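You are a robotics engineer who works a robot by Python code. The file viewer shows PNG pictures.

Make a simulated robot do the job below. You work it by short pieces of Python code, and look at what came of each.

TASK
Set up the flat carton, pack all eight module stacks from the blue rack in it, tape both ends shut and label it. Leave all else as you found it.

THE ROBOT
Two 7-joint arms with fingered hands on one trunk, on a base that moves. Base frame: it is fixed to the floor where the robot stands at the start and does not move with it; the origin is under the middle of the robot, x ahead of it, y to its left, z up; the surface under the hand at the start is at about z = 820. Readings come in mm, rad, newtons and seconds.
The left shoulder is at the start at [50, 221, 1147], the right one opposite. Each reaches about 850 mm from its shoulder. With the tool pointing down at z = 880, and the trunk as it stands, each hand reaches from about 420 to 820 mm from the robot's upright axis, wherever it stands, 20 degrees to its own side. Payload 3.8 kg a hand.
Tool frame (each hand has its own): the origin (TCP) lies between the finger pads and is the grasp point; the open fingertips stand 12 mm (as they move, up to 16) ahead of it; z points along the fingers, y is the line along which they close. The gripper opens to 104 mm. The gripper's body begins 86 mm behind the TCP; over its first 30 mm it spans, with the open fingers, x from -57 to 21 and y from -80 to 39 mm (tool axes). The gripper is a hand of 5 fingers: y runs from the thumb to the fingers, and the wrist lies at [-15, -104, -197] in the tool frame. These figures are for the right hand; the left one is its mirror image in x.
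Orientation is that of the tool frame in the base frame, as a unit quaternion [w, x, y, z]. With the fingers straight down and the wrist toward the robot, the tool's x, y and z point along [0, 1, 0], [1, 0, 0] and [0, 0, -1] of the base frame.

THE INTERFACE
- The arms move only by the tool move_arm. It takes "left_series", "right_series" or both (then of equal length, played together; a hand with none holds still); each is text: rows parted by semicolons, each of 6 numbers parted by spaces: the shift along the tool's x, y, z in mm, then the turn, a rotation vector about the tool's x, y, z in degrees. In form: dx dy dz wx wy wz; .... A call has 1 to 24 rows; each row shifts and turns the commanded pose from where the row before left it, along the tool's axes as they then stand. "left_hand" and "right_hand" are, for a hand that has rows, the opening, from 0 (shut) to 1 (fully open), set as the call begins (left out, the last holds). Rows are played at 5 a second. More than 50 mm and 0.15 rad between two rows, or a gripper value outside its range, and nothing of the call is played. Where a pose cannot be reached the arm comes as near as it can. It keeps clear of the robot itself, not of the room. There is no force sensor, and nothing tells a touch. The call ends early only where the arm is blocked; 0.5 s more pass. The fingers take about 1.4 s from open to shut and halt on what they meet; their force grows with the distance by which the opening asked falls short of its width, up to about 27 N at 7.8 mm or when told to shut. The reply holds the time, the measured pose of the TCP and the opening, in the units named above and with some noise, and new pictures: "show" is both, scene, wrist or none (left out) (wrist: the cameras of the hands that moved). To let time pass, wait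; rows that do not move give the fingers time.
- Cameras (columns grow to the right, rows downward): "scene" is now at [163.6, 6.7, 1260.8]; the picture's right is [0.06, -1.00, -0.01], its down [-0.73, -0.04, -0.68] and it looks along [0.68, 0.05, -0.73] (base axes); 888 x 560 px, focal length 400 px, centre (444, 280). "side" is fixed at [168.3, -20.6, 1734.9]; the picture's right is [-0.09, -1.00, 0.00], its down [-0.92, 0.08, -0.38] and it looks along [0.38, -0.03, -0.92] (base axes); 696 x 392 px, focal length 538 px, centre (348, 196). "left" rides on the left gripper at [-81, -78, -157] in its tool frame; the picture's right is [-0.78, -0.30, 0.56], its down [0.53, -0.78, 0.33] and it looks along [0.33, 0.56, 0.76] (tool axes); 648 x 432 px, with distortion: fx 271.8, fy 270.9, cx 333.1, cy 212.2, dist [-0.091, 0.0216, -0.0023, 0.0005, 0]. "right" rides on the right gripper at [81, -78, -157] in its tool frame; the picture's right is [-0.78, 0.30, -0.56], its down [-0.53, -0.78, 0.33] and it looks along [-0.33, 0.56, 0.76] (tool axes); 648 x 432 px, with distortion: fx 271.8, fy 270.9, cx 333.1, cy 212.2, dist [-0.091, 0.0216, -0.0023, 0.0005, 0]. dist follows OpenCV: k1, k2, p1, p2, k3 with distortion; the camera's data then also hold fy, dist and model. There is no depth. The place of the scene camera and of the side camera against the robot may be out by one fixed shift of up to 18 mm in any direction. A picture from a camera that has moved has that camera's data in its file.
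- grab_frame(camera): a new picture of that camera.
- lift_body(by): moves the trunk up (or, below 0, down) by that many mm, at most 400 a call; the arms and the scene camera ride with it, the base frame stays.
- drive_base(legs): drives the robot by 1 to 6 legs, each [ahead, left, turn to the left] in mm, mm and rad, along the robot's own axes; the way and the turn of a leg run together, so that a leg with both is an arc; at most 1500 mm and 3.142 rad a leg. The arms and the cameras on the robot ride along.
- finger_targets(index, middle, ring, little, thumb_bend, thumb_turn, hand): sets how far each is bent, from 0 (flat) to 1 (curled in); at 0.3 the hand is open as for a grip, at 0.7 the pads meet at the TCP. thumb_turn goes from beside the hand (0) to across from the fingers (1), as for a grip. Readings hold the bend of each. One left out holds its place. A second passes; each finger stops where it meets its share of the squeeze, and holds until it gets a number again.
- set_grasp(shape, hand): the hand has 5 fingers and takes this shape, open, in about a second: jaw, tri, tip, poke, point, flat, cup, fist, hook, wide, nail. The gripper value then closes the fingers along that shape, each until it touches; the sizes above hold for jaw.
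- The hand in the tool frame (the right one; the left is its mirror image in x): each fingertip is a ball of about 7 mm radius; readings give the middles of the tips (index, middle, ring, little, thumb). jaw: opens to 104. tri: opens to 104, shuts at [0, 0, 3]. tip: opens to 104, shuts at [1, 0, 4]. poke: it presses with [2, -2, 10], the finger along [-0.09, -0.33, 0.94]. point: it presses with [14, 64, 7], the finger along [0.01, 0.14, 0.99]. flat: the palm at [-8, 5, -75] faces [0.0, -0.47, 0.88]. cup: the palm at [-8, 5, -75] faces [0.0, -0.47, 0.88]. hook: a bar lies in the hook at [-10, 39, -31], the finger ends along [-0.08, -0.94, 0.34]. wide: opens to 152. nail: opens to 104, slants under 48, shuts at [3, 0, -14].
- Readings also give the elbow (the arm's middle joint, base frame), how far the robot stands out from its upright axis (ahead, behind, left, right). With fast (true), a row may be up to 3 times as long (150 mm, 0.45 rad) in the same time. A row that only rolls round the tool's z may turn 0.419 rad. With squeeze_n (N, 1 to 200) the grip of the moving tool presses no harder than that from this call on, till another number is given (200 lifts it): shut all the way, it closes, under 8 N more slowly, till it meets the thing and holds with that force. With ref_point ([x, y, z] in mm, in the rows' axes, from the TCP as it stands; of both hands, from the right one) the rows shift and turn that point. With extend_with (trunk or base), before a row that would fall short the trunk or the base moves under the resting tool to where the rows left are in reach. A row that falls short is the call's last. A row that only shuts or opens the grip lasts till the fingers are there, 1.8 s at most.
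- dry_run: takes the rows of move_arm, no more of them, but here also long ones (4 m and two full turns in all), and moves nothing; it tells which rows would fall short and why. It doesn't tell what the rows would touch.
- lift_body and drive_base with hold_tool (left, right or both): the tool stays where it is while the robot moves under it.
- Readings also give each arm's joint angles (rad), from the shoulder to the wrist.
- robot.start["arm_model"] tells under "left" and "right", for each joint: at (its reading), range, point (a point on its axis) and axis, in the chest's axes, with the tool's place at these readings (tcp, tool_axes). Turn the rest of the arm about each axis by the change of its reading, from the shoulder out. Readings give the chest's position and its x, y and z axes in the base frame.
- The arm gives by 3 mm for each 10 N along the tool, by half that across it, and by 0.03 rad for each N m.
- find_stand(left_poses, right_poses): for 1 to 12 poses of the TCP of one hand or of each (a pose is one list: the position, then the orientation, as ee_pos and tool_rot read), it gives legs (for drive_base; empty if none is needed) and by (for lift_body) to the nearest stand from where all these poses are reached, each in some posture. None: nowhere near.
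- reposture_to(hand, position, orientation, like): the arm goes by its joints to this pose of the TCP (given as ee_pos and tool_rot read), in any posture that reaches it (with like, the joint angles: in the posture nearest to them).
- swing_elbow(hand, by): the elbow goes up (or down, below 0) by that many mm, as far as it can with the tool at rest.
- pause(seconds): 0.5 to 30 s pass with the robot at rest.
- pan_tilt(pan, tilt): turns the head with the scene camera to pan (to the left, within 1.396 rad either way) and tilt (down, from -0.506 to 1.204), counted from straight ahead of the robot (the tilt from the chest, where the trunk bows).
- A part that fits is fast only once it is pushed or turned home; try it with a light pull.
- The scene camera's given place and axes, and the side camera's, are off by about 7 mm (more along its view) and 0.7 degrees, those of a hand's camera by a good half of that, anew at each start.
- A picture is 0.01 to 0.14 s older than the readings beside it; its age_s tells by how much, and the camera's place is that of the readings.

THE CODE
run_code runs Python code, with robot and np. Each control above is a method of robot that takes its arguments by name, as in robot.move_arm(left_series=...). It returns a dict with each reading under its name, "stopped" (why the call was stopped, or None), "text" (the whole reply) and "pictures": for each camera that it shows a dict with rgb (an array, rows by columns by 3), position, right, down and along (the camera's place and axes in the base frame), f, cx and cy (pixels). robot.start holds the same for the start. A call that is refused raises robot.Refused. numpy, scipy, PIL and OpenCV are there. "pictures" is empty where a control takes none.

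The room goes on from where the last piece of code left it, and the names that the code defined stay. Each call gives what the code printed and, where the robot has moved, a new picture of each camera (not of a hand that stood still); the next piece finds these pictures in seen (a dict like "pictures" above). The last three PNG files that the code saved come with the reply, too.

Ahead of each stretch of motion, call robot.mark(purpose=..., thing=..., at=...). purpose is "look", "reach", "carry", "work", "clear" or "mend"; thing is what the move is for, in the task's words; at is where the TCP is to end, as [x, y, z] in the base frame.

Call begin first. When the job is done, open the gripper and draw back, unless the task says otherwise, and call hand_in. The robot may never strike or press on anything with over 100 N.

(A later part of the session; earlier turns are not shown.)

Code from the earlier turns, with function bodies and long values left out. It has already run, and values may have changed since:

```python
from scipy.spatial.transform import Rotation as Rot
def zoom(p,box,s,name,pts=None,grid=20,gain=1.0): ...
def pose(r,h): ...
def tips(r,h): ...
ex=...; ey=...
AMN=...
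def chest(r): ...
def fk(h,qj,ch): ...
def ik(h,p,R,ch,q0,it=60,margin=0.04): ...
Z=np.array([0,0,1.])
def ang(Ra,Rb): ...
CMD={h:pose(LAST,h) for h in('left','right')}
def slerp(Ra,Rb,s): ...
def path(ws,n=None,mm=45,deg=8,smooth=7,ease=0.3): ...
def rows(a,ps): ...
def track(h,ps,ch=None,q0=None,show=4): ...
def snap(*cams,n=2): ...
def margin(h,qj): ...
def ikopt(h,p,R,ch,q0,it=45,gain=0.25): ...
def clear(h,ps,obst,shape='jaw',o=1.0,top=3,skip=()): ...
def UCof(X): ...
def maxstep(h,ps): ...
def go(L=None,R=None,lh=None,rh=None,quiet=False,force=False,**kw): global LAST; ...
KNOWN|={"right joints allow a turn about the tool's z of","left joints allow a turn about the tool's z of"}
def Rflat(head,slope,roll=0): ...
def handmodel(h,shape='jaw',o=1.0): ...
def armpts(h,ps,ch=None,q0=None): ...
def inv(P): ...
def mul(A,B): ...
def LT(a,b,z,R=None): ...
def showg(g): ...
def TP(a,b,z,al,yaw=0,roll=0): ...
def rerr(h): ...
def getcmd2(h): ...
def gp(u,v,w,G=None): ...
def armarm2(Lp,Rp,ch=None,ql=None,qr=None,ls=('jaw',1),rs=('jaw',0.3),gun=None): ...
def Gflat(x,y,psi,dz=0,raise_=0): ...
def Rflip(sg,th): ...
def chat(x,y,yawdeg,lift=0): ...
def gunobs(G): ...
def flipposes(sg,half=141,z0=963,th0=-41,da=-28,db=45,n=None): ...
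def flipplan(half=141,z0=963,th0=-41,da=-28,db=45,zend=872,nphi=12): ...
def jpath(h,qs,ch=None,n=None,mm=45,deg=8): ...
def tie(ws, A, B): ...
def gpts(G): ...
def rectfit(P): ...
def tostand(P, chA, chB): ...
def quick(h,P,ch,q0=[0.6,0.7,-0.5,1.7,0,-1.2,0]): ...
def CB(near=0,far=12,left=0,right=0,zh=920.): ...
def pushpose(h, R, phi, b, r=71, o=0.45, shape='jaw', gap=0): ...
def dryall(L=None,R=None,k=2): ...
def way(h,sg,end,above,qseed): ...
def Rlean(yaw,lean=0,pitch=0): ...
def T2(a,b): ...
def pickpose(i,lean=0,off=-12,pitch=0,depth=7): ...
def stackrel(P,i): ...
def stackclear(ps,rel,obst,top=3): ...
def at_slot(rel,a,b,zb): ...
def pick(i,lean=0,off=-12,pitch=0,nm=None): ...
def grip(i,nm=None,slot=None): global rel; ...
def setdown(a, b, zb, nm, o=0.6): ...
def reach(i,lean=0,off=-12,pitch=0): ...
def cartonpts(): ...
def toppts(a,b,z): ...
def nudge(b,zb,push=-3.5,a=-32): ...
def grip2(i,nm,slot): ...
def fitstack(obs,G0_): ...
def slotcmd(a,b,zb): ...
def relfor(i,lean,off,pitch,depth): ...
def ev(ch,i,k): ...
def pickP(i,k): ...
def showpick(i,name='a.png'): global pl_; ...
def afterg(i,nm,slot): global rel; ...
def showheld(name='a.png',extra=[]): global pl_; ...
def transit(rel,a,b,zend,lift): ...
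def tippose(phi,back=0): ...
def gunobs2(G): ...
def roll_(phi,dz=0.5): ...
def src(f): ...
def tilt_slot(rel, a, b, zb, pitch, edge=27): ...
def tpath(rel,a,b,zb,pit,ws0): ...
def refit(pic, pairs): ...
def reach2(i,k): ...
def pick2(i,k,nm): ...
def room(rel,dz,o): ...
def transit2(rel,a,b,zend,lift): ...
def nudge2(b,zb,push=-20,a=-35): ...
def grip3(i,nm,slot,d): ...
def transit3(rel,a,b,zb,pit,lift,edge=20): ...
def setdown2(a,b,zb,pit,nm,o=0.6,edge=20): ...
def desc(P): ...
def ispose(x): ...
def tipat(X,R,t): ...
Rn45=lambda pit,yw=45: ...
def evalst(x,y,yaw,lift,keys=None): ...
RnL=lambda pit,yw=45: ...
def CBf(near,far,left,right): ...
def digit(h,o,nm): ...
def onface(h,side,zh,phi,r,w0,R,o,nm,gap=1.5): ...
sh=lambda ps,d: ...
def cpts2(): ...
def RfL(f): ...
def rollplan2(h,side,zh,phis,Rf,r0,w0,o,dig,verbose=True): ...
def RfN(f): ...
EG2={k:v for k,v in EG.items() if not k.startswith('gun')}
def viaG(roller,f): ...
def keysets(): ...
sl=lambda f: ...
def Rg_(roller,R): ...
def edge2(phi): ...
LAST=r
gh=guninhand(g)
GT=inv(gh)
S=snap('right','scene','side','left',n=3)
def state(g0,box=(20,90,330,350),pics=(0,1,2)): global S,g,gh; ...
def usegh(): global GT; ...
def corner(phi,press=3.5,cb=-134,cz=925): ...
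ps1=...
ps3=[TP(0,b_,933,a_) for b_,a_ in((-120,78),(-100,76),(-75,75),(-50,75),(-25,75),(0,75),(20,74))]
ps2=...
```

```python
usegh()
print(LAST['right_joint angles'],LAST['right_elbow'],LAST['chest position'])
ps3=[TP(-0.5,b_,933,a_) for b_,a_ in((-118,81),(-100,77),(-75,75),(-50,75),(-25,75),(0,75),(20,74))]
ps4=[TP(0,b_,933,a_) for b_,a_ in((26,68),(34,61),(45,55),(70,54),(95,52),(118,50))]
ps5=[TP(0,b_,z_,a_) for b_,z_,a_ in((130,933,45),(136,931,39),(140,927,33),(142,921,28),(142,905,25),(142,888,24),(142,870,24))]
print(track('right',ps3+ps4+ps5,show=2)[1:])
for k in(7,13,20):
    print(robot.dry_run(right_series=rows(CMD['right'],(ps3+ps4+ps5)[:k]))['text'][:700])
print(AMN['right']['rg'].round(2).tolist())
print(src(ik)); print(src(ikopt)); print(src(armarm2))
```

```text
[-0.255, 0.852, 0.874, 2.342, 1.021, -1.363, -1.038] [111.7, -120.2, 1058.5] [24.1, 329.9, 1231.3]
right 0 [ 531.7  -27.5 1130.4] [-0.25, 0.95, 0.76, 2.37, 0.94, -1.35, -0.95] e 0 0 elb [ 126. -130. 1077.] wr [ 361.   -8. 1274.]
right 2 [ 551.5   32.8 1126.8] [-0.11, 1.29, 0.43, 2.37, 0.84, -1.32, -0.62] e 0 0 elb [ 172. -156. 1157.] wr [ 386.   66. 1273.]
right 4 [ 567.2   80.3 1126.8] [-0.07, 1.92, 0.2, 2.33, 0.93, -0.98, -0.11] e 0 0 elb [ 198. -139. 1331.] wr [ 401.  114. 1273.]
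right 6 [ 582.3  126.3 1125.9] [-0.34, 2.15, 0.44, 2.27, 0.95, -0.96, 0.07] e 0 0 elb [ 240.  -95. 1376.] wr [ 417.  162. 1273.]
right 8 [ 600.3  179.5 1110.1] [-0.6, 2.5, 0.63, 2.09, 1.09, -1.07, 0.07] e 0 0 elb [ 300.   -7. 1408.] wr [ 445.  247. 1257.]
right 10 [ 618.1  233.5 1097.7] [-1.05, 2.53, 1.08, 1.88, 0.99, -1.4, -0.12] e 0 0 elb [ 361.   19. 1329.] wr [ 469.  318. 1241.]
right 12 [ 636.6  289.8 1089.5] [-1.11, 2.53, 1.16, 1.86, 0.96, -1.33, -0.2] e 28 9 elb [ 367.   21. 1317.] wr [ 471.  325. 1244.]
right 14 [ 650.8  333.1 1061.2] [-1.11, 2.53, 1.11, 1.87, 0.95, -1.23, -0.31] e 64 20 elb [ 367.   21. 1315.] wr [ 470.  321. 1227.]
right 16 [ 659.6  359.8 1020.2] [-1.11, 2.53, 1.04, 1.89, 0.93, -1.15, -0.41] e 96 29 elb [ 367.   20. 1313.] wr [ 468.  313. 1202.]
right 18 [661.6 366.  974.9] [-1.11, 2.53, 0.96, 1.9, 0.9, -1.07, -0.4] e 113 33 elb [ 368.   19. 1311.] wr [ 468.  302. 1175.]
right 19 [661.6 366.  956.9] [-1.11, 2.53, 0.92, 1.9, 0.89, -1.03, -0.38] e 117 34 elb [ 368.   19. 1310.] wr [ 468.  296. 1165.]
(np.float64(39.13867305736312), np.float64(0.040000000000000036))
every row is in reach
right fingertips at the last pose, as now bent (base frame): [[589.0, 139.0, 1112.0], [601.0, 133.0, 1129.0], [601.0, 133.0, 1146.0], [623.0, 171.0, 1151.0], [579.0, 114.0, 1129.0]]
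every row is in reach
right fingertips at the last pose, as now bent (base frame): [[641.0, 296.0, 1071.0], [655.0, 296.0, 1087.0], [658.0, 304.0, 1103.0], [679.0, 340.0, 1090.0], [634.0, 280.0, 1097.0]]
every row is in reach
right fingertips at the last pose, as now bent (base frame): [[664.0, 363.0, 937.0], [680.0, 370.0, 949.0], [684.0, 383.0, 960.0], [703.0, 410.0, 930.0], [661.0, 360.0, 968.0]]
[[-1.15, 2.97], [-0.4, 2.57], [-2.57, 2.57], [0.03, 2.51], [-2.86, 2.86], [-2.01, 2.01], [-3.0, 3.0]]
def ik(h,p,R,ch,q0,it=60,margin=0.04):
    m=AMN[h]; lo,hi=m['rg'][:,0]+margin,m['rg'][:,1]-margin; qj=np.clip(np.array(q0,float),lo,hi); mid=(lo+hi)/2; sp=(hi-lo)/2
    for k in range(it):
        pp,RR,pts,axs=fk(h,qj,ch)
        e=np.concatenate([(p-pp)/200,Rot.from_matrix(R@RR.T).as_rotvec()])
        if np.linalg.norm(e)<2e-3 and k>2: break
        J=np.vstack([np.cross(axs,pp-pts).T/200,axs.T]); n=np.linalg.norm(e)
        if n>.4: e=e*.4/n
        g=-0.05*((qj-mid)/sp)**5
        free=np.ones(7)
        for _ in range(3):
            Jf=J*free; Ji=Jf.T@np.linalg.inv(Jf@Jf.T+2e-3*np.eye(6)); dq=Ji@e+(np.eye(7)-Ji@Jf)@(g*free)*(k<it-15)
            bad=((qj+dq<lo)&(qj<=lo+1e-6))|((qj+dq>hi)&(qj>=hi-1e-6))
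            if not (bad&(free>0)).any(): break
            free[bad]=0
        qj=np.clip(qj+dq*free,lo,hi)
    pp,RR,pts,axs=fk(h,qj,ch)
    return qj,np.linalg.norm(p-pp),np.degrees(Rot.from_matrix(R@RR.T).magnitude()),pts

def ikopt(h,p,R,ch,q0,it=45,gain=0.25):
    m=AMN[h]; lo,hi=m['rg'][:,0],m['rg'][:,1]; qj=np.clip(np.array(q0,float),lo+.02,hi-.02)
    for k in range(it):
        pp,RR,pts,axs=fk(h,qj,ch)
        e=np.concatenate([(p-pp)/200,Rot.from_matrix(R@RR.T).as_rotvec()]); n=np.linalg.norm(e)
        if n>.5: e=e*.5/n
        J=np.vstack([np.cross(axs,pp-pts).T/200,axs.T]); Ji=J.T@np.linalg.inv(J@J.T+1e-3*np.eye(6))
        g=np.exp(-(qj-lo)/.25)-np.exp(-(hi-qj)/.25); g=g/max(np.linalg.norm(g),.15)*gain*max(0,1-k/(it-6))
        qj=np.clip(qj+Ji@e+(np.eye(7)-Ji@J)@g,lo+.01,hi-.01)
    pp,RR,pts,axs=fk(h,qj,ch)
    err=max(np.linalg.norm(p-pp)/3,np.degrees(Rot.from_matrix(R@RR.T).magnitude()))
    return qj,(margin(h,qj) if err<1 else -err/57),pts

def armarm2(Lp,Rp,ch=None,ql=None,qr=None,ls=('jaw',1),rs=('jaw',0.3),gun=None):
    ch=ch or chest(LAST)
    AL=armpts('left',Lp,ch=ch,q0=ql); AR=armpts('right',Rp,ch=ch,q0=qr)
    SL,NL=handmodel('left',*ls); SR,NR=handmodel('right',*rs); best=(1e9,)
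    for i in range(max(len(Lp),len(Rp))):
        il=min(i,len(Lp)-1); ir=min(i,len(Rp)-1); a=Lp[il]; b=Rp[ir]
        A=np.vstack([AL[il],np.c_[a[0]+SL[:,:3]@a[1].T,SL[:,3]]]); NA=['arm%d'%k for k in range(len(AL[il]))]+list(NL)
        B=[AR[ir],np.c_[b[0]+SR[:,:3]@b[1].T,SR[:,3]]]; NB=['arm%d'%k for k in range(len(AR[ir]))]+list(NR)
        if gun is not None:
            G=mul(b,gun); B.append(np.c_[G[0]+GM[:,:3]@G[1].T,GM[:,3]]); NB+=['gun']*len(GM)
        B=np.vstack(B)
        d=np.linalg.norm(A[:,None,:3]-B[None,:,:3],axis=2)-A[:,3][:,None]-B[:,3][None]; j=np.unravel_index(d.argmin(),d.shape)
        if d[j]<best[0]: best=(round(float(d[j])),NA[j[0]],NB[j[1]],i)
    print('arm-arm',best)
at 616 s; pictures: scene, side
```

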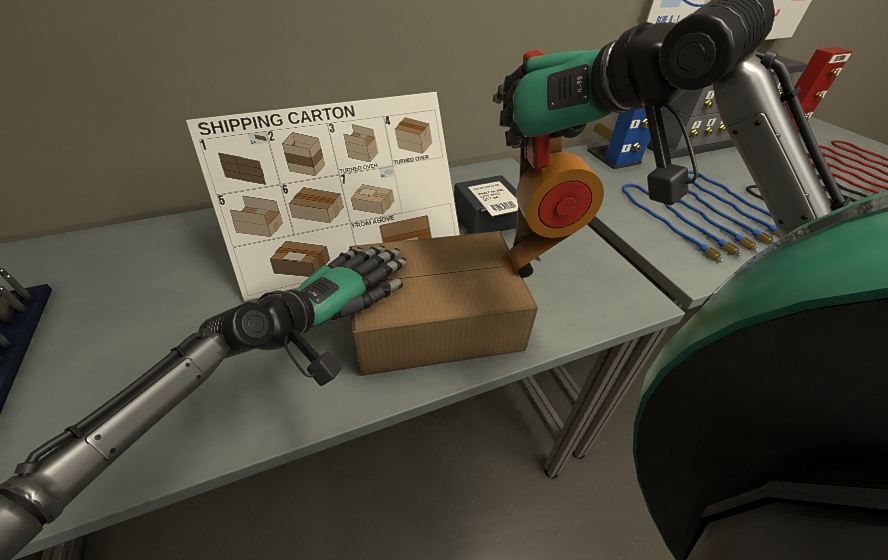

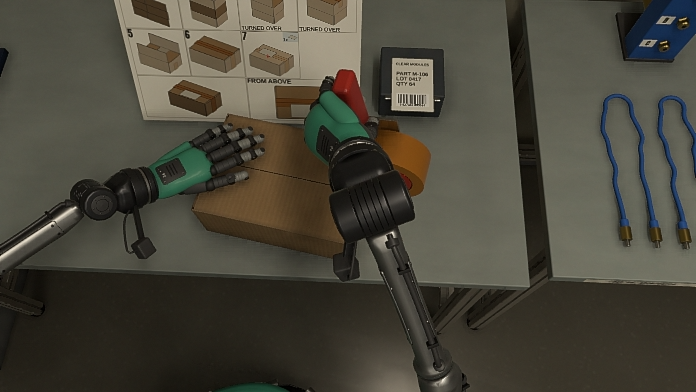

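```python
def selfmotion(h,P_,q0,ch,n=30,st=0.04):
    out=[]
    for sg in(1,-1):
        q=np.array(q0,float); prev=None; L=[]
        for k in range(n):
            pp,RR,pts,axs=fk(h,q,ch); J=np.vstack([np.cross(axs,pp-pts).T/200,axs.T]); nv=np.linalg.svd(J)[2][-1]
            if prev is None: nv=nv*sg*np.sign(nv[0] if abs(nv[0])>1e-3 else 1)
            elif nv@prev<0: nv=-nv
            prev=nv; q=q+st*nv
            for _ in range(3):
                pp,RR,pts,axs=fk(h,q,ch); J=np.vstack([np.cross(axs,pp-pts).T/200,axs.T]); e=np.concatenate([(P_[0]-pp)/200,Rot.from_matrix(P_[1]@RR.T).as_rotvec()]); q=q+np.linalg.pinv(J)@e
            if margin(h,q)<0: break
            L.append((q.copy(),pts[3].copy()))
        out.append(L)
    return out[1][::-1]+out[0]
ch=chest(LAST); SM=selfmotion('right',CMD['right'],LAST['right_joint angles'],ch,n=40)
for q,e in SM[::5]:
    r_=track('right',ps3+ps4+ps5,q0=q,show=0); print(q.round(2),e.round(),round(margin('right',q),2),np.round(r_[1:],2),r_[0].round(2))
```

```text
[-1.1  1.1  1.5  2.3  1.2 -0.9 -0.8] [  53. -166. 1187.] 0.0 [39.1  0. ] [-1.1  2.5  0.9  1.9  0.9 -1.  -0.4]
[-1.   1.1  1.4  2.3  1.2 -1.  -0.8] [  59. -163. 1167.] 0.15 [39.1  0. ] [-1.1  2.5  0.9  1.9  0.9 -1.  -0.4]
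[-0.8  1.   1.2  2.3  1.2 -1.  -0.9] [  65. -159. 1147.] 0.18 [39.1  0. ] [-1.1  2.5  0.9  1.9  0.9 -1.  -0.4]
[-0.7  1.   1.1  2.3  1.2 -1.1 -0.9] [  73. -153. 1126.] 0.18 [39.1  0. ] [-1.1  2.5  0.9  1.9  0.9 -1.  -0.4]
[-0.6  1.   1.1  2.3  1.1 -1.2 -0.9] [  83. -145. 1104.] 0.18 [39.1  0. ] [-1.1  2.5  0.9  1.9  0.9 -1.  -0.4]
[-0.4  0.9  1.   2.3  1.1 -1.2 -1. ] [  95. -133. 1082.] 0.18 [39.1  0. ] [-1.1  2.5  0.9  1.9  0.9 -1.  -0.4]
[-0.3  0.9  0.9  2.3  1.1 -1.3 -1. ] [ 110. -119. 1059.] 0.18 [39.1  0. ] [-1.1  2.5  0.9  1.9  0.9 -1.  -0.4]
[-0.1  0.8  0.8  2.3  1.  -1.4 -1.1] [ 130.  -97. 1033.] 0.18 [0.  0.1] [ 1.2 -0.2 -1.4  0.7  0.2 -1.6 -0.8]
[-0.   0.7  0.8  2.3  0.9 -1.5 -1.2] [ 149.  -74. 1014.] 0.18 [0.  0.1] [ 1.2 -0.2 -1.3  0.7  0.1 -1.6 -0.8]
[ 0.1  0.6  0.8  2.3  0.9 -1.6 -1.2] [170. -49. 998.] 0.18 [0.  0.1] [ 1.2 -0.2 -1.3  0.7  0.1 -1.6 -0.8]
[ 0.2  0.5  0.7  2.3  0.8 -1.7 -1.3] [192. -21. 987.] 0.18 [0.  0.1] [ 1.2 -0.2 -1.2  0.7 -0.1 -1.6 -0.9]
[ 0.3  0.4  0.7  2.3  0.7 -1.8 -1.4] [213.   8. 980.] 0.18 [0.  0.1] [ 1.1 -0.2 -1.1  0.7 -0.2 -1.6 -0.9]
[ 0.4  0.3  0.8  2.3  0.6 -1.9 -1.5] [234.  38. 979.] 0.14 [0.  0.1] [ 1.1 -0.2 -1.   0.7 -0.3 -1.6 -1. ]
[ 0.5  0.2  0.8  2.3  0.5 -1.9 -1.6] [254.  67. 982.] 0.08 [0.  0.1] [ 1.1 -0.3 -0.9  0.7 -0.4 -1.6 -1. ]
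[ 0.6  0.1  0.8  2.3  0.4 -2.  -1.7] [272.  95. 989.] 0.03 [0.  0.1] [ 1.  -0.3 -0.8  0.7 -0.5 -1.6 -1. ]
at 616 s; pictures: none, as the robot has not moved
```

```python
robot.mark(purpose='work',thing='tape on the carton top',at=ps3[-1][0].round().tolist())
r=robot.swing_elbow(hand='right',by=-45); LAST=r
print(r['right_joint angles'],r['right_elbow'],r['stopped'],[l for l in r['text'].split('\n') if l.split(':')[0] not in KNOWN])
for h in('left','right'):
    P_,n_=getcmd2(h); d=P_[0]-CMD[h][0]; print(h,'cmd2-CMD',np.round([d@ex,d@ey,d[2]],1),ang(P_[1],CMD[h][1]))
print(track('right',ps3+ps4+ps5,show=2)[1:])
for k in (5,6,7): armarm2([CMD['left']],ps3[:k],ls=('flat',1),gun=gh)
print([UCof(t).round(1) for t in tips(LAST,'left')])
```

```text
[0.017, 0.661, 0.77, 2.342, 0.901, -1.562, -1.183] [152.6, -71.1, 1012.4] None []
left cmd2-CMD [ 0.9 -1.7 -0.1] 0.11802816777902883
right cmd2-CMD [-0.4 -0.3  0.4] 0.05668603291122116
right 0 [ 531.7  -27.5 1130.4] [0.02, 0.74, 0.63, 2.37, 0.81, -1.54, -1.11] e 0 0 elb [ 158.  -82. 1026.] wr [ 361.   -8. 1274.]
right 2 [ 551.5   32.8 1126.8] [0.18, 0.92, 0.26, 2.37, 0.67, -1.55, -0.88] e 0 0 elb [ 195. -104. 1065.] wr [ 386.   66. 1273.]
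right 4 [ 567.2   80.3 1126.8] [0.42, 0.96, -0.06, 2.33, 0.61, -1.58, -0.73] e 0 0 elb [ 234.  -98. 1085.] wr [ 401.  114. 1273.]
right 6 [ 582.3  126.3 1125.9] [0.66, 0.88, -0.34, 2.26, 0.51, -1.65, -0.67] e 0 0 elb [ 275.  -69. 1087.] wr [ 417.  162. 1273.]
right 8 [ 600.3  179.5 1110.1] [0.92, 0.7, -0.69, 2.08, 0.33, -1.81, -0.73] e 0 0 elb [ 326.  -13. 1094.] wr [ 445.  247. 1257.]
right 10 [ 618.1  233.5 1097.7] [1.05, 0.51, -0.88, 1.87, 0.24, -1.86, -0.75] e 0 0 elb [ 355.   42. 1102.] wr [ 469.  318. 1241.]
right 12 [ 636.6  289.8 1089.5] [1.15, 0.33, -0.99, 1.63, 0.19, -1.85, -0.75] e 0 0 elb [ 372.   99. 1115.] wr [ 490.  384. 1231.]
right 14 [ 650.8  333.1 1061.2] [1.23, 0.13, -1.13, 1.31, 0.15, -1.83, -0.81] e 0 0 elb [ 375.  160. 1128.] wr [ 513.  452. 1191.]
right 16 [ 659.6  359.8 1020.2] [1.26, -0.06, -1.24, 0.94, 0.13, -1.76, -0.86] e 0 0 elb [ 363.  217. 1134.] wr [ 529.  501. 1135.]
right 18 [661.6 366.  974.9] [1.23, -0.18, -1.3, 0.7, 0.11, -1.65, -0.85] e 0 0 elb [ 346.  247. 1128.] wr [ 533.  515. 1082.]
right 19 [661.6 366.  956.9] [1.21, -0.2, -1.32, 0.64, 0.11, -1.61, -0.83] e 0 0 elb [ 341.  254. 1123.] wr [ 533.  515. 1064.]
(np.float64(0.0053803074903374356), np.float64(0.13712613807513074))
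arm-arm (63, 'idx', 'gun', 4)
arm-arm (39, 'idx', 'gun', 5)
arm-arm (21, 'idx', 'gun', 6)
[array([ 30.4,  52.3, 929.7]), array([ 54.8,  59.6, 930.6]), array([ 63. ,  81.6, 932.3]), array([ 60.5, 116.5, 935.5]), array([-17.4,  65.1, 931.2])]
at 617 s; pictures: scene, side
```

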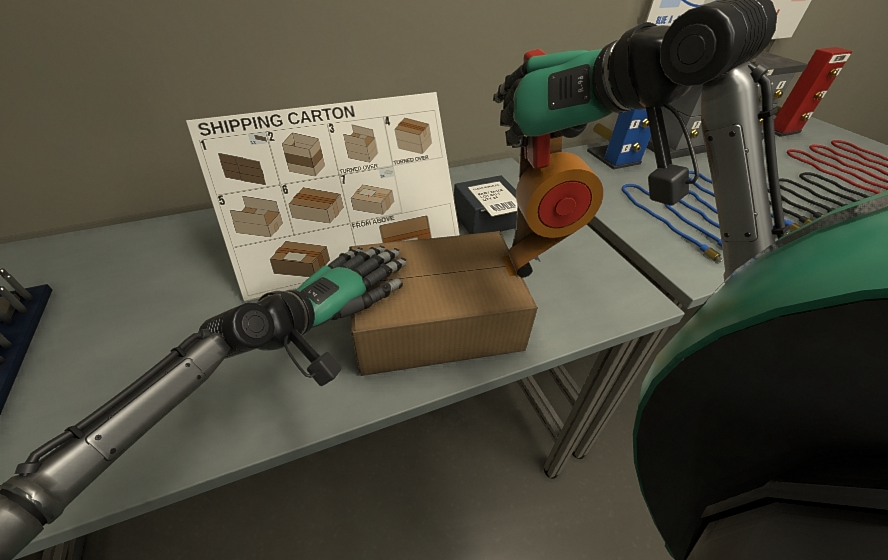

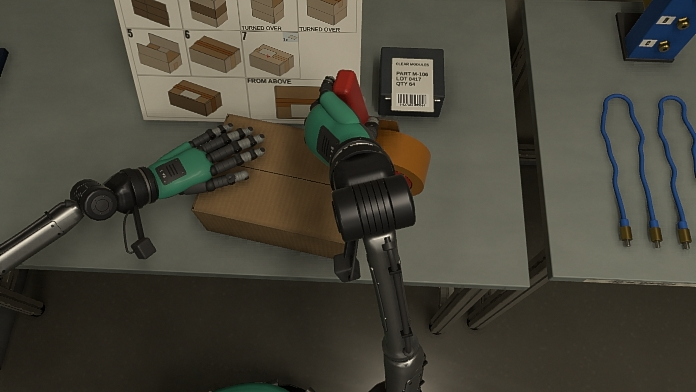

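```python
go(R=ps3[:5],quiet=True)
state(mul(pose(LAST,'right'),gh),box=(0,60,330,350),pics=(0,1))
zoom(S[1],(340,160,560,340),6,'d.png',gain=1.4)
print(LAST['right_joint angles'],LAST['right_elbow'],[UCof(t).round(1) for t in tips(LAST,'left')])
```

```text
rms 1.83 []
rms 0.48 []
rms 0.51 []
rms 0.52 []
[('core', 30), ('roller', 5), ('core', 19), ('roller', 10)]
roller [ -4.3 -32.  937.9] u,v,w in carton axes [[0.006, 0.294, 0.956], [-0.018, 0.956, -0.294], [-1.0, -0.016, 0.011]] alpha 72.9
cmd roller [ -0.5 -25.  933. ] in hand [200.3  -7.9  -9.8] [[-0.8, -0.03, -0.6], [0.14, 0.96, -0.23], [0.58, -0.27, -0.77]]
arm err (a,b,z) [-1.8 -0.6  4.8] [-0.7 -0.2 -0.3] [0.62, 0.63, 0.71, 0.4, 0.69, 1.0]
[0.431, 0.874, -0.035, 2.34, 0.555, -1.646, -0.799] [241.7, -79.6, 1066.7] [array([ 30.5,  52.6, 929.5]), array([ 54.9,  59.9, 930.3]), array([ 63.2,  81.9, 932.1]), array([ 60.6, 116.8, 935.3]), array([-16. ,  66.6, 931.3])]
at 619 s; pictures: scene, right, left, side, r.png, d.png
```

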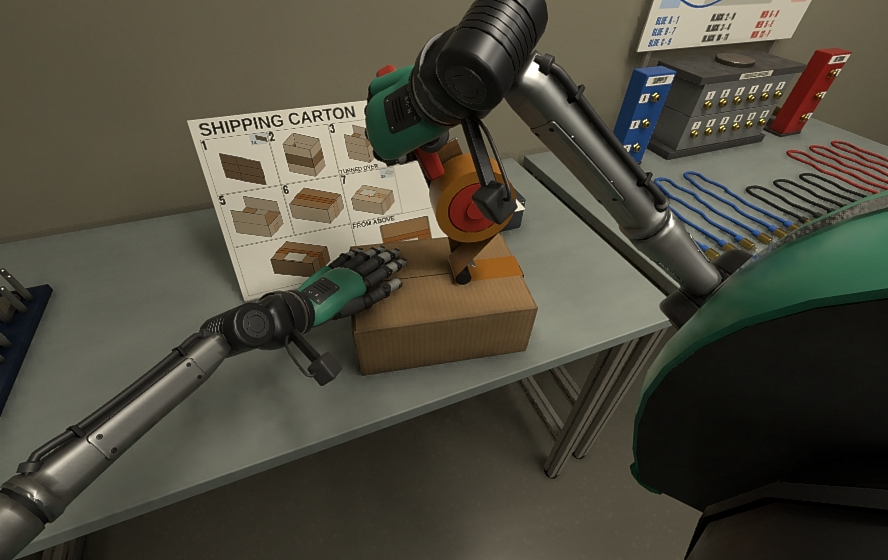

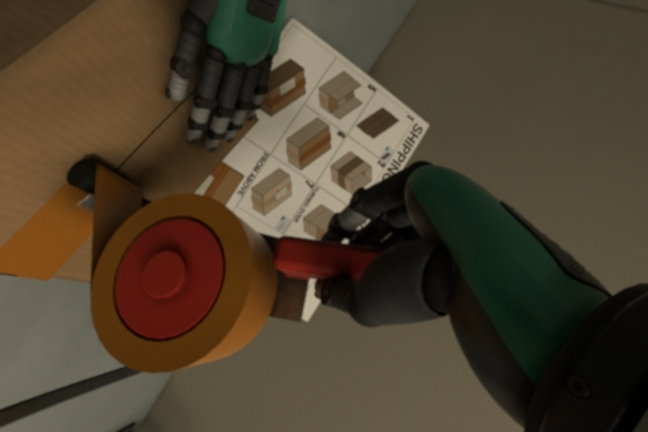

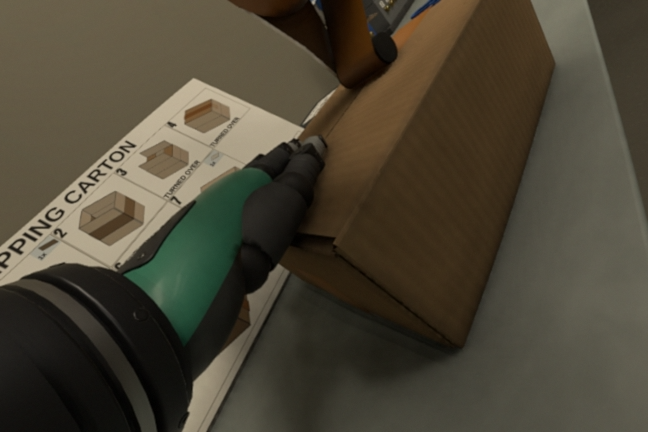

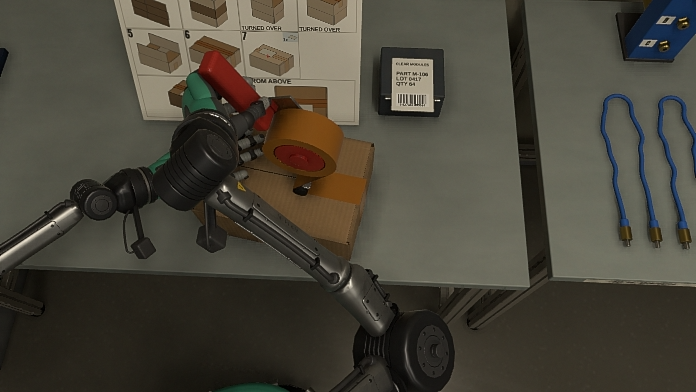

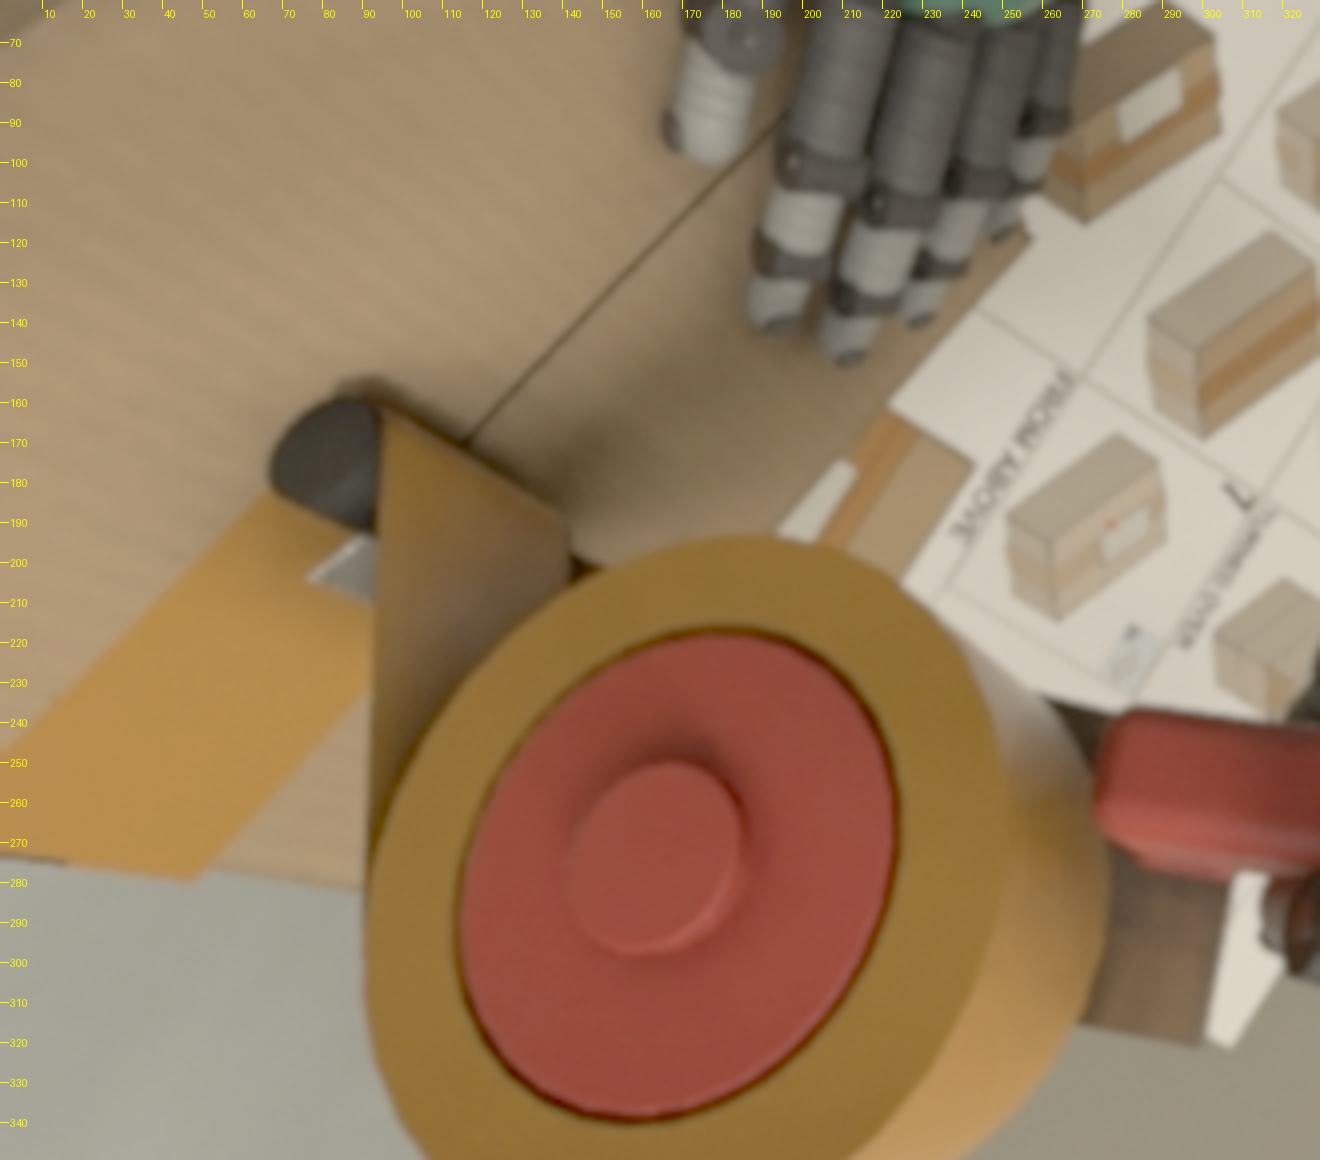

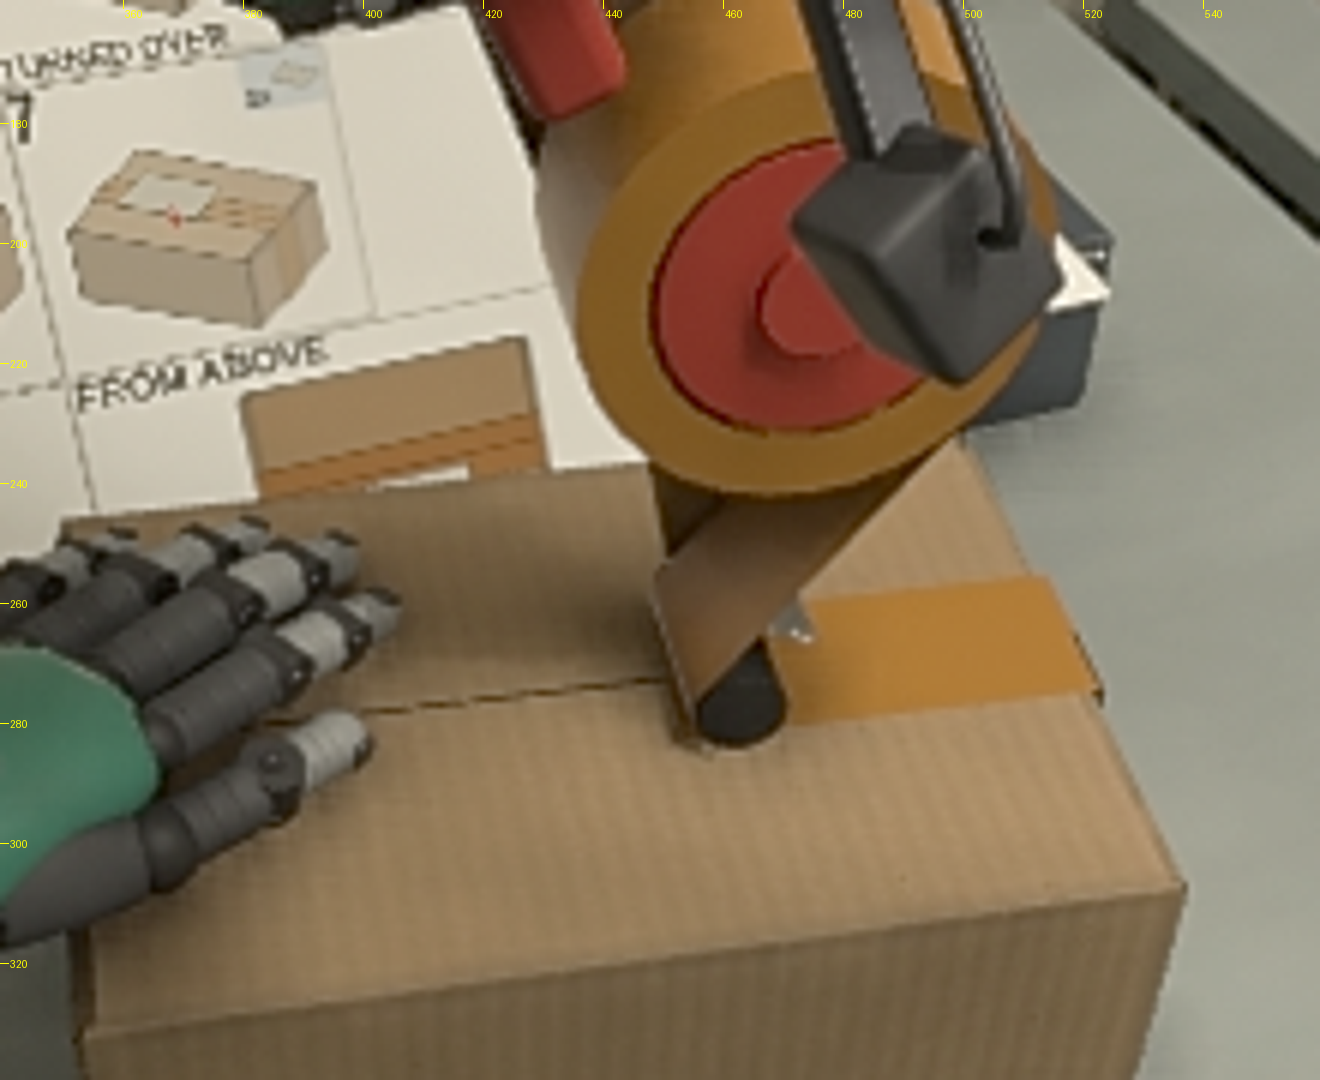

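```python
usegh()
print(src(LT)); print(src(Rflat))
ps4=[TP(0,b_,934,a_) for b_,a_ in((-8,72),(15,69),(40,65),(65,61),(90,57),(112,53))]
ps5=[TP(0,b_,z_,a_) for b_,z_,a_ in((126,934,48),(134,932,42),(139,927,36),(141,920,30),(141,905,26),(141,888,24),(141,870,24))]
ps6=[TP(0,141,870-7*min(1,(a_-24)/20),a_) for a_ in(30,36,42,48,54,60,66)]
Rall=ps4+ps5+ps6
print(track('right',Rall,show=3)[1:])
for (a_,b_,hd) in((-54,45,-25),(-58,45,-25),(-58,20,-25),(-58,20,-15),(-60,0,-25),(-60,45,-10),(-60,-20,-10)):
    Pl=LT(a_,b_,924,Rflat(hd,8,2)); Lp_=path([CMD['left'],Pl],n=6); ql,w,m=track('left',Lp_,show=0)
    print((a_,b_,hd),round(w,2),round(m,2),ql.round(2),[UCof(Pl[0]+Pl[1]@np.array(t)).round().tolist() for t in LAST['left_fingertips']])
    armarm2([Pl],Rall,ql=ql,ls=('flat',1),gun=gh)
```

```text
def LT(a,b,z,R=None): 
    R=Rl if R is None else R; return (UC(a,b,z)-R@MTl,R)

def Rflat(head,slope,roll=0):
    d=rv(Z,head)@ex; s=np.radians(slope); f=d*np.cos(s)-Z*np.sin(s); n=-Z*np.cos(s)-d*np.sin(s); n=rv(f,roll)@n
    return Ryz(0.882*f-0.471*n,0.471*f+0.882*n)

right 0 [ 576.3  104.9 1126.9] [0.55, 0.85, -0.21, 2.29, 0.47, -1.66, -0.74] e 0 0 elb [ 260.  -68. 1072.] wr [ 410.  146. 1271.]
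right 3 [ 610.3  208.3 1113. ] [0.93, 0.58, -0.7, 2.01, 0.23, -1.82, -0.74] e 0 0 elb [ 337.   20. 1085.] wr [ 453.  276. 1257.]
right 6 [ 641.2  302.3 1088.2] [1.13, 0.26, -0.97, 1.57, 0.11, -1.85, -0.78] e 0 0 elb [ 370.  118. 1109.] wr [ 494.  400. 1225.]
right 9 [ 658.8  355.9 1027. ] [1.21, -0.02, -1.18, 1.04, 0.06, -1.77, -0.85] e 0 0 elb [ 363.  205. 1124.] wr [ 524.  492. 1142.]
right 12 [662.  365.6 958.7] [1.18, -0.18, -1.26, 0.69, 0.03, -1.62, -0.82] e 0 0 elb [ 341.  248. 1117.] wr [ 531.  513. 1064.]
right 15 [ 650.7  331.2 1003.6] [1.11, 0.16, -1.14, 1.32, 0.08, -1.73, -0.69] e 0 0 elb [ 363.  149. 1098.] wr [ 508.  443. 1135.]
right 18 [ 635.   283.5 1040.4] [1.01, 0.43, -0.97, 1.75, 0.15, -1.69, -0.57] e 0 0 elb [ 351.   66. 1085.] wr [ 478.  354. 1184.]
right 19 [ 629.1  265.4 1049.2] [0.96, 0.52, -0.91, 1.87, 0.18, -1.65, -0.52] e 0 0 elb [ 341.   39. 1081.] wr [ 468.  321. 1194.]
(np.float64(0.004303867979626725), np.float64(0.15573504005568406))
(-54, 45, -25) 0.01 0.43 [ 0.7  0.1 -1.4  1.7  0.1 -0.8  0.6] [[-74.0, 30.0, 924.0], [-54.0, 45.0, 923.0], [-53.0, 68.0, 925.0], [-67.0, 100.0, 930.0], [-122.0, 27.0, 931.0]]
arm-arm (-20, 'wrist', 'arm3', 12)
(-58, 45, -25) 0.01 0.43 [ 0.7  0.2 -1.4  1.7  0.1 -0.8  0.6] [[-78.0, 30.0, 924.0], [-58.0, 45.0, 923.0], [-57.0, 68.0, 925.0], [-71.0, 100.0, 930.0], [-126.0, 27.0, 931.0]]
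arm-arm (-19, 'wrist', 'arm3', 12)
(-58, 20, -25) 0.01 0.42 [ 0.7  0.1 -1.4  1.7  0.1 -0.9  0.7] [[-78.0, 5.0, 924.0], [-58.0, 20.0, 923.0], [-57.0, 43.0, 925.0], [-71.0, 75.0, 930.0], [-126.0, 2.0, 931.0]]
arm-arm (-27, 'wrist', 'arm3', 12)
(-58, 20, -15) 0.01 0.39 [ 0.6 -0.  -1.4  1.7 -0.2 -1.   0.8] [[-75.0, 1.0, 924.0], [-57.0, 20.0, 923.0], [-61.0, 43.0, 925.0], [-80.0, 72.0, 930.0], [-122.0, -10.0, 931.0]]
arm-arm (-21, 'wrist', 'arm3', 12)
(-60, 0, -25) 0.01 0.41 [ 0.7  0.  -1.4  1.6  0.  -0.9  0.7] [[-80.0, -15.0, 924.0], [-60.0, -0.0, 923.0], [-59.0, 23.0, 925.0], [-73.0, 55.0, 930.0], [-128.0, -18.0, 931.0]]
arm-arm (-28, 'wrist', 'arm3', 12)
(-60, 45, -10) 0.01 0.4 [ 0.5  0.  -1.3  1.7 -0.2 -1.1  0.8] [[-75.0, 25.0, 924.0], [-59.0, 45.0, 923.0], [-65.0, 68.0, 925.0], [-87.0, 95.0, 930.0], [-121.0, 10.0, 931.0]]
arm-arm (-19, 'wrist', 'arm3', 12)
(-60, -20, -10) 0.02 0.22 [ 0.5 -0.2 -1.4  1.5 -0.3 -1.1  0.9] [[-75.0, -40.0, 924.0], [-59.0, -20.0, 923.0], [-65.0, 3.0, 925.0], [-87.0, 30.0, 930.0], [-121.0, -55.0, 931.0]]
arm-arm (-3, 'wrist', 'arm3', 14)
at 619 s; pictures: none, as the robot has not moved
```

```python
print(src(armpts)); SL,NL=handmodel('left','flat',1)
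print([(n,s.round().tolist()) for n,s in zip(NL,SL) if n in('wrist','cam','body','palm')][:20], set(NL))
Pl=LT(-54,45,924,Rflat(-25,8,2)); ql,w,m=track('left',path([CMD['left'],Pl],n=6),show=6)
print(armpts('right',Rall)[12].round())
```

```text
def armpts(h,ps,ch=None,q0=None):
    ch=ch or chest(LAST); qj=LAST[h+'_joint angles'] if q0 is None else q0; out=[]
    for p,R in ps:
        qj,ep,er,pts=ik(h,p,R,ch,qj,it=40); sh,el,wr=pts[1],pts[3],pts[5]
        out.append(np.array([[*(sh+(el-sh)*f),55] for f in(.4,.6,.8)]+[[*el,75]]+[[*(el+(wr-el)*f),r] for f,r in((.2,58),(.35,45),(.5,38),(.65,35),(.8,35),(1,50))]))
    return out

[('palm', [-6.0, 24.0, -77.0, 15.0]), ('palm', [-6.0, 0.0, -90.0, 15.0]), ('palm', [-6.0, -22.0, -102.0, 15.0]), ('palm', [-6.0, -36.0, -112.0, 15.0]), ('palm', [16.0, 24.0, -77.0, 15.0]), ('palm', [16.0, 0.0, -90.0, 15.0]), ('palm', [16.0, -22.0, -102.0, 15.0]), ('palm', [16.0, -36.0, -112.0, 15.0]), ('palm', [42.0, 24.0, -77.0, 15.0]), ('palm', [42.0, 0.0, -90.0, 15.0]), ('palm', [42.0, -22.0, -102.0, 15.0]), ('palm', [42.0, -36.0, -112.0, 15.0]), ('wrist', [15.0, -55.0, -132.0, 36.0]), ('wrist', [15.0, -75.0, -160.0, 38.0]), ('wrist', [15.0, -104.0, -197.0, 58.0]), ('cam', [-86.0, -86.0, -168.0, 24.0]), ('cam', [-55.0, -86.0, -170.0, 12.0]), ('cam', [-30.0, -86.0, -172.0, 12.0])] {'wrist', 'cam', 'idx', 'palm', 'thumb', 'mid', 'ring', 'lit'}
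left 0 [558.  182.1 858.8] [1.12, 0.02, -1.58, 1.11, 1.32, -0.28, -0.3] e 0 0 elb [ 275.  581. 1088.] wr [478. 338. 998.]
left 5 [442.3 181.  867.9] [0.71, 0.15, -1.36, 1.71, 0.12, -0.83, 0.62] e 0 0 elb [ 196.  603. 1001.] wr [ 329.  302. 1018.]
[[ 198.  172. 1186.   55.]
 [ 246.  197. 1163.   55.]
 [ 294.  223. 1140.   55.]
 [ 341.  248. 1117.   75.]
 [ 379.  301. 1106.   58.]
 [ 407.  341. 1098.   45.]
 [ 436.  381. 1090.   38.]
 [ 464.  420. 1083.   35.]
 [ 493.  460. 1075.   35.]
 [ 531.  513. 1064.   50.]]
at 619 s; pictures: none, as the robot has not moved
```

```python
ch=chest(LAST)
for k0 in(2,4):
  q2,_,_=track('right',Rall[:k0],show=0)
  SM=selfmotion('right',Rall[k0-1],q2,ch,n=40)
  for q,e in SM[::6]:
    r_=track('right',Rall[k0:],q0=q,show=0)
    if r_[1]>1: print(k0,e.round(),'fail'); continue
    print(k0,q.round(2),e.round(),round(margin('right',q),2),np.round(r_[1:],2),end=' ')
    Pl=LT(-55,60,924,Rflat(-25,4,2)); ql,w,m=track('left',path([CMD['left'],Pl],n=6),show=0)
    armarm2([Pl],Rall[k0:],ql=ql,qr=q,ls=('flat',1),gun=gh)
```

```text
2 [ 0.5 -0.2  0.1  2.2 -0.3 -1.7 -1.6] [249. 199. 989.] 0.23 [0.  0.1] arm-arm (-62, 'cam', 'arm3', 2)
2 [ 0.5 -0.   0.   2.2 -0.2 -1.8 -1.5] [258. 157. 985.] 0.22 [0.  0.1] arm-arm (-47, 'cam', 'arm3', 2)
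2 [ 0.5  0.1 -0.1  2.2 -0.1 -1.8 -1.3] [265. 116. 987.] 0.2 [0.  0.1] arm-arm (-33, 'wrist', 'arm4', 11)
2 [ 0.6  0.3 -0.1  2.2 -0.  -1.8 -1.2] [272.  77. 996.] 0.19 [0.  0.1] arm-arm (-24, 'wrist', 'arm4', 11)
2 [ 0.6  0.4 -0.2  2.2  0.1 -1.8 -1.1] [ 278.   39. 1011.] 0.2 [0.  0.1] arm-arm (-15, 'wrist', 'arm4', 10)
2 [ 0.6  0.6 -0.2  2.2  0.2 -1.8 -0.9] [ 283.    4. 1032.] 0.22 [0.  0.1] arm-arm (-8, 'wrist', 'arm4', 10)
2 [ 0.7  0.7 -0.3  2.2  0.3 -1.8 -0.8] [ 286.  -28. 1057.] 0.25 [0.  0.1] arm-arm (-1, 'wrist', 'arm4', 10)
2 [ 0.7  0.8 -0.5  2.2  0.4 -1.7 -0.7] [ 289.  -58. 1091.] 0.28 [0.  0.2] arm-arm (7, 'wrist', 'arm4', 10)
2 [ 0.8  1.  -0.6  2.2  0.5 -1.6 -0.6] [ 289.  -77. 1120.] 0.28 [0.  0.2] arm-arm (12, 'wrist', 'arm4', 10)
2 [ 1.   1.  -0.7  2.2  0.6 -1.6 -0.5] [ 289.  -91. 1148.] 0.28 [0.  0.2] arm-arm (18, 'wrist', 'arm4', 10)
2 [ 1.1  1.1 -0.9  2.2  0.6 -1.6 -0.4] [ 288.  -99. 1172.] 0.28 [0.  0.2] arm-arm (19, 'ring', 'gun', 2)
2 [ 1.2  1.1 -1.   2.2  0.7 -1.5 -0.4] [ 286. -105. 1193.] 0.28 [0.  0.2] arm-arm (19, 'ring', 'gun', 2)
2 [ 1.4  1.2 -1.2  2.2  0.7 -1.5 -0.3] [ 285. -109. 1212.] 0.28 [0.  0.2] arm-arm (19, 'ring', 'gun', 2)
2 [ 1.6  1.2 -1.4  2.2  0.7 -1.4 -0.3] [ 283. -111. 1229.] 0.28 [0.  0.2] arm-arm (19, 'ring', 'gun', 2)
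4 [ 0.6 -0.3 -0.1  2.  -0.6 -1.7 -1.6] [ 250.  228. 1002.] 0.14 [0.  0.1] arm-arm (-60, 'cam', 'arm3', 0)
4 [ 0.6 -0.1 -0.2  2.  -0.5 -1.7 -1.4] [267. 191. 999.] 0.26 [0.  0.1] arm-arm (-57, 'cam', 'arm3', 0)
4 [ 0.6  0.  -0.3  2.  -0.3 -1.8 -1.3] [ 283.  155. 1002.] 0.21 [0.  0.1] arm-arm (-36, 'wrist', 'arm4', 9)
4 [ 0.7  0.2 -0.3  2.  -0.2 -1.8 -1.2] [ 297.  121. 1012.] 0.18 [0.  0.1] arm-arm (-27, 'wrist', 'arm4', 9)
4 [ 0.7  0.3 -0.4  2.  -0.1 -1.9 -1.1] [ 310.   89. 1026.] 0.16 [0.  0.2] arm-arm (-18, 'wrist', 'arm3', 8)
4 [ 0.8  0.4 -0.5  2.   0.  -1.9 -0.9] [ 322.   60. 1046.] 0.16 [0.  0.1] arm-arm (-10, 'wrist', 'arm4', 8)
4 [ 0.9  0.5 -0.6  2.   0.1 -1.8 -0.8] [ 331.   35. 1069.] 0.17 [0.  0.1] arm-arm (-2, 'wrist', 'arm4', 8)
4 [ 1.   0.6 -0.8  2.   0.3 -1.8 -0.7] [ 340.   10. 1099.] 0.2 [0.  0.2] arm-arm (8, 'wrist', 'arm4', 8)
4 [ 1.1  0.7 -0.9  2.   0.4 -1.8 -0.6] [ 346.   -6. 1126.] 0.23 [0.  0.2] arm-arm (15, 'wrist', 'arm4', 8)
4 [ 1.2  0.8 -1.   2.   0.5 -1.7 -0.5] [ 349.  -19. 1154.] 0.27 [0.  0.2] arm-arm (19, 'ring', 'gun', 0)
4 [ 1.4  0.8 -1.2  2.   0.6 -1.7 -0.4] [ 351.  -28. 1181.] 0.32 [0.  0.2] arm-arm (19, 'ring', 'gun', 0)
4 [ 1.5  0.8 -1.3  2.   0.6 -1.6 -0.3] [ 352.  -33. 1208.] 0.37 [0.  0.2] arm-arm (19, 'ring', 'gun', 0)
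4 [ 1.6  0.9 -1.5  2.   0.7 -1.6 -0.3] [ 351.  -36. 1234.] 0.43 [0.  0.2] arm-arm (19, 'ring', 'gun', 0)
4 [ 1.8  0.9 -1.6  2.   0.8 -1.5 -0.2] [ 349.  -37. 1260.] 0.48 [0.  0.2] arm-arm (19, 'ring', 'gun', 0)
at 619 s; pictures: none, as the robot has not moved
```

```python
go(R=ps4[:2],quiet=True)
print(LAST['right_joint angles'],LAST['right_elbow'])
r=robot.swing_elbow(hand='right',by=110); LAST=r
print(r['right_joint angles'],r['right_elbow'],r['stopped'],[l for l in r['text'].split('\n') if l.split(':')[0] not in KNOWN])
for h in('left','right'):
    P_,n_=getcmd2(h); d=P_[0]-CMD[h][0]; print(h,'cmd2-CMD',np.round([d@ex,d@ey,d[2]],1),ang(P_[1],CMD[h][1]))
state(mul(pose(LAST,'right'),gh),box=(0,60,330,350),pics=(0,1))
print([UCof(t).round(1) for t in tips(LAST,'left')])
Rl2=Rflat(-25,4,2); pL,RL=CMD['left']
Lp_=path([CMD['left'],(pL+Z*20,RL),LT(0,80,946,slerp(RL,Rl2,.5)),LT(-58,60,944,Rl2),LT(-58,60,921.5,Rl2)],n=9,smooth=3)
print(maxstep('left',Lp_),track('left',Lp_,show=3)[1:])
armarm2(Lp_,[CMD['right']],ls=('flat',1),gun=gh)
clear('left',Lp_[:-2],{**EG2,**CBf(-90,-90,-90,-90)},'flat',1,4)
ql,_,_=track('left',Lp_,show=0); armarm2([Lp_[-1]],Rall[2:],ql=ql,ls=('flat',1),gun=gh)
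print([UCof(Lp_[-1][0]+Lp_[-1][1]@np.array(t)).round().tolist() for t in LAST['left_fingertips']])
```

```text
[0.705, 0.754, -0.38, 2.236, 0.374, -1.763, -0.749] [293.5, -38.5, 1070.5]
[1.154, 1.119, -0.918, 2.239, 0.658, -1.553, -0.401] [291.2, -101.7, 1179.1] None []
left cmd2-CMD [ 1.  -2.1 -0.3] 0.09868277369219959
right cmd2-CMD [-0.2 -0.5  0.3] 0.04065021191325869
rms 2.57 []
rms 0.56 []
rms 0.57 []
rms 0.56 []
[('core', 30), ('core', 20), ('roller', 7)]
roller [ -2.4  17.  937.8] u,v,w in carton axes [[0.008, 0.349, 0.937], [0.012, 0.937, -0.349], [-1.0, 0.014, 0.003]] alpha 69.6
cmd roller [ -0.  15. 934.] in hand [199.9  -8.4  -7.6] [[-0.81, -0.04, -0.59], [0.12, 0.97, -0.23], [0.58, -0.26, -0.78]]
arm err (a,b,z) [-3.1 -0.6  4.3] [-0.1 -0.1  0.2] [0.62, 0.63, 0.71, 0.4, 0.69, 1.0]
[array([ 30.4,  52.8, 929.6]), array([ 54.7,  60.1, 929.6]), array([ 63. ,  82.2, 932.3]), array([ 60.3, 117. , 935.4]), array([-14.8,  67.2, 931.8])]
left 0 [575.9 182.7 872.3] [1.1, -0.01, -1.46, 1.03, 1.55, -0.37, -0.65] e 0 0 elb [ 275.  570. 1084.] wr [ 502.  342. 1011.]
left 3 [523.  204.4 882.8] [0.99, 0.2, -1.44, 1.48, 0.64, -0.46, 0.3] e 0 0 elb [ 249.  626. 1059.] wr [ 426.  352. 1021.]
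left 6 [460.3 196.2 881.9] [0.71, 0.21, -1.31, 1.74, 0.16, -0.73, 0.55] e 0 0 elb [ 193.  621. 1002.] wr [ 344.  328. 1020.]
left 8 [446.2 193.7 859.1] [0.62, 0.2, -1.31, 1.73, 0.04, -0.72, 0.6] e 0 0 elb [174. 614. 987.] wr [325. 322. 997.]
(np.float64(21.7), np.float64(3.5)) (np.float64(0.0062583715235673375), np.float64(0.3898445637964538))
arm-arm (20, 'idx', 'gun', 0)
left clear: [((0, 'idx', 0), 'farF'), ((2, 'thumb', 0), 'nearF'), ((3, 'idx', 0), 'leftF'), ((8, 'thumb', 0), 'leftW')]
arm-arm (23, 'ring', 'gun', 2)
[[-78.0, 44.0, 921.0], [-58.0, 60.0, 920.0], [-57.0, 83.0, 922.0], [-71.0, 115.0, 925.0], [-125.0, 43.0, 925.0]]
at 621 s; pictures: scene, right, side, r.png
```

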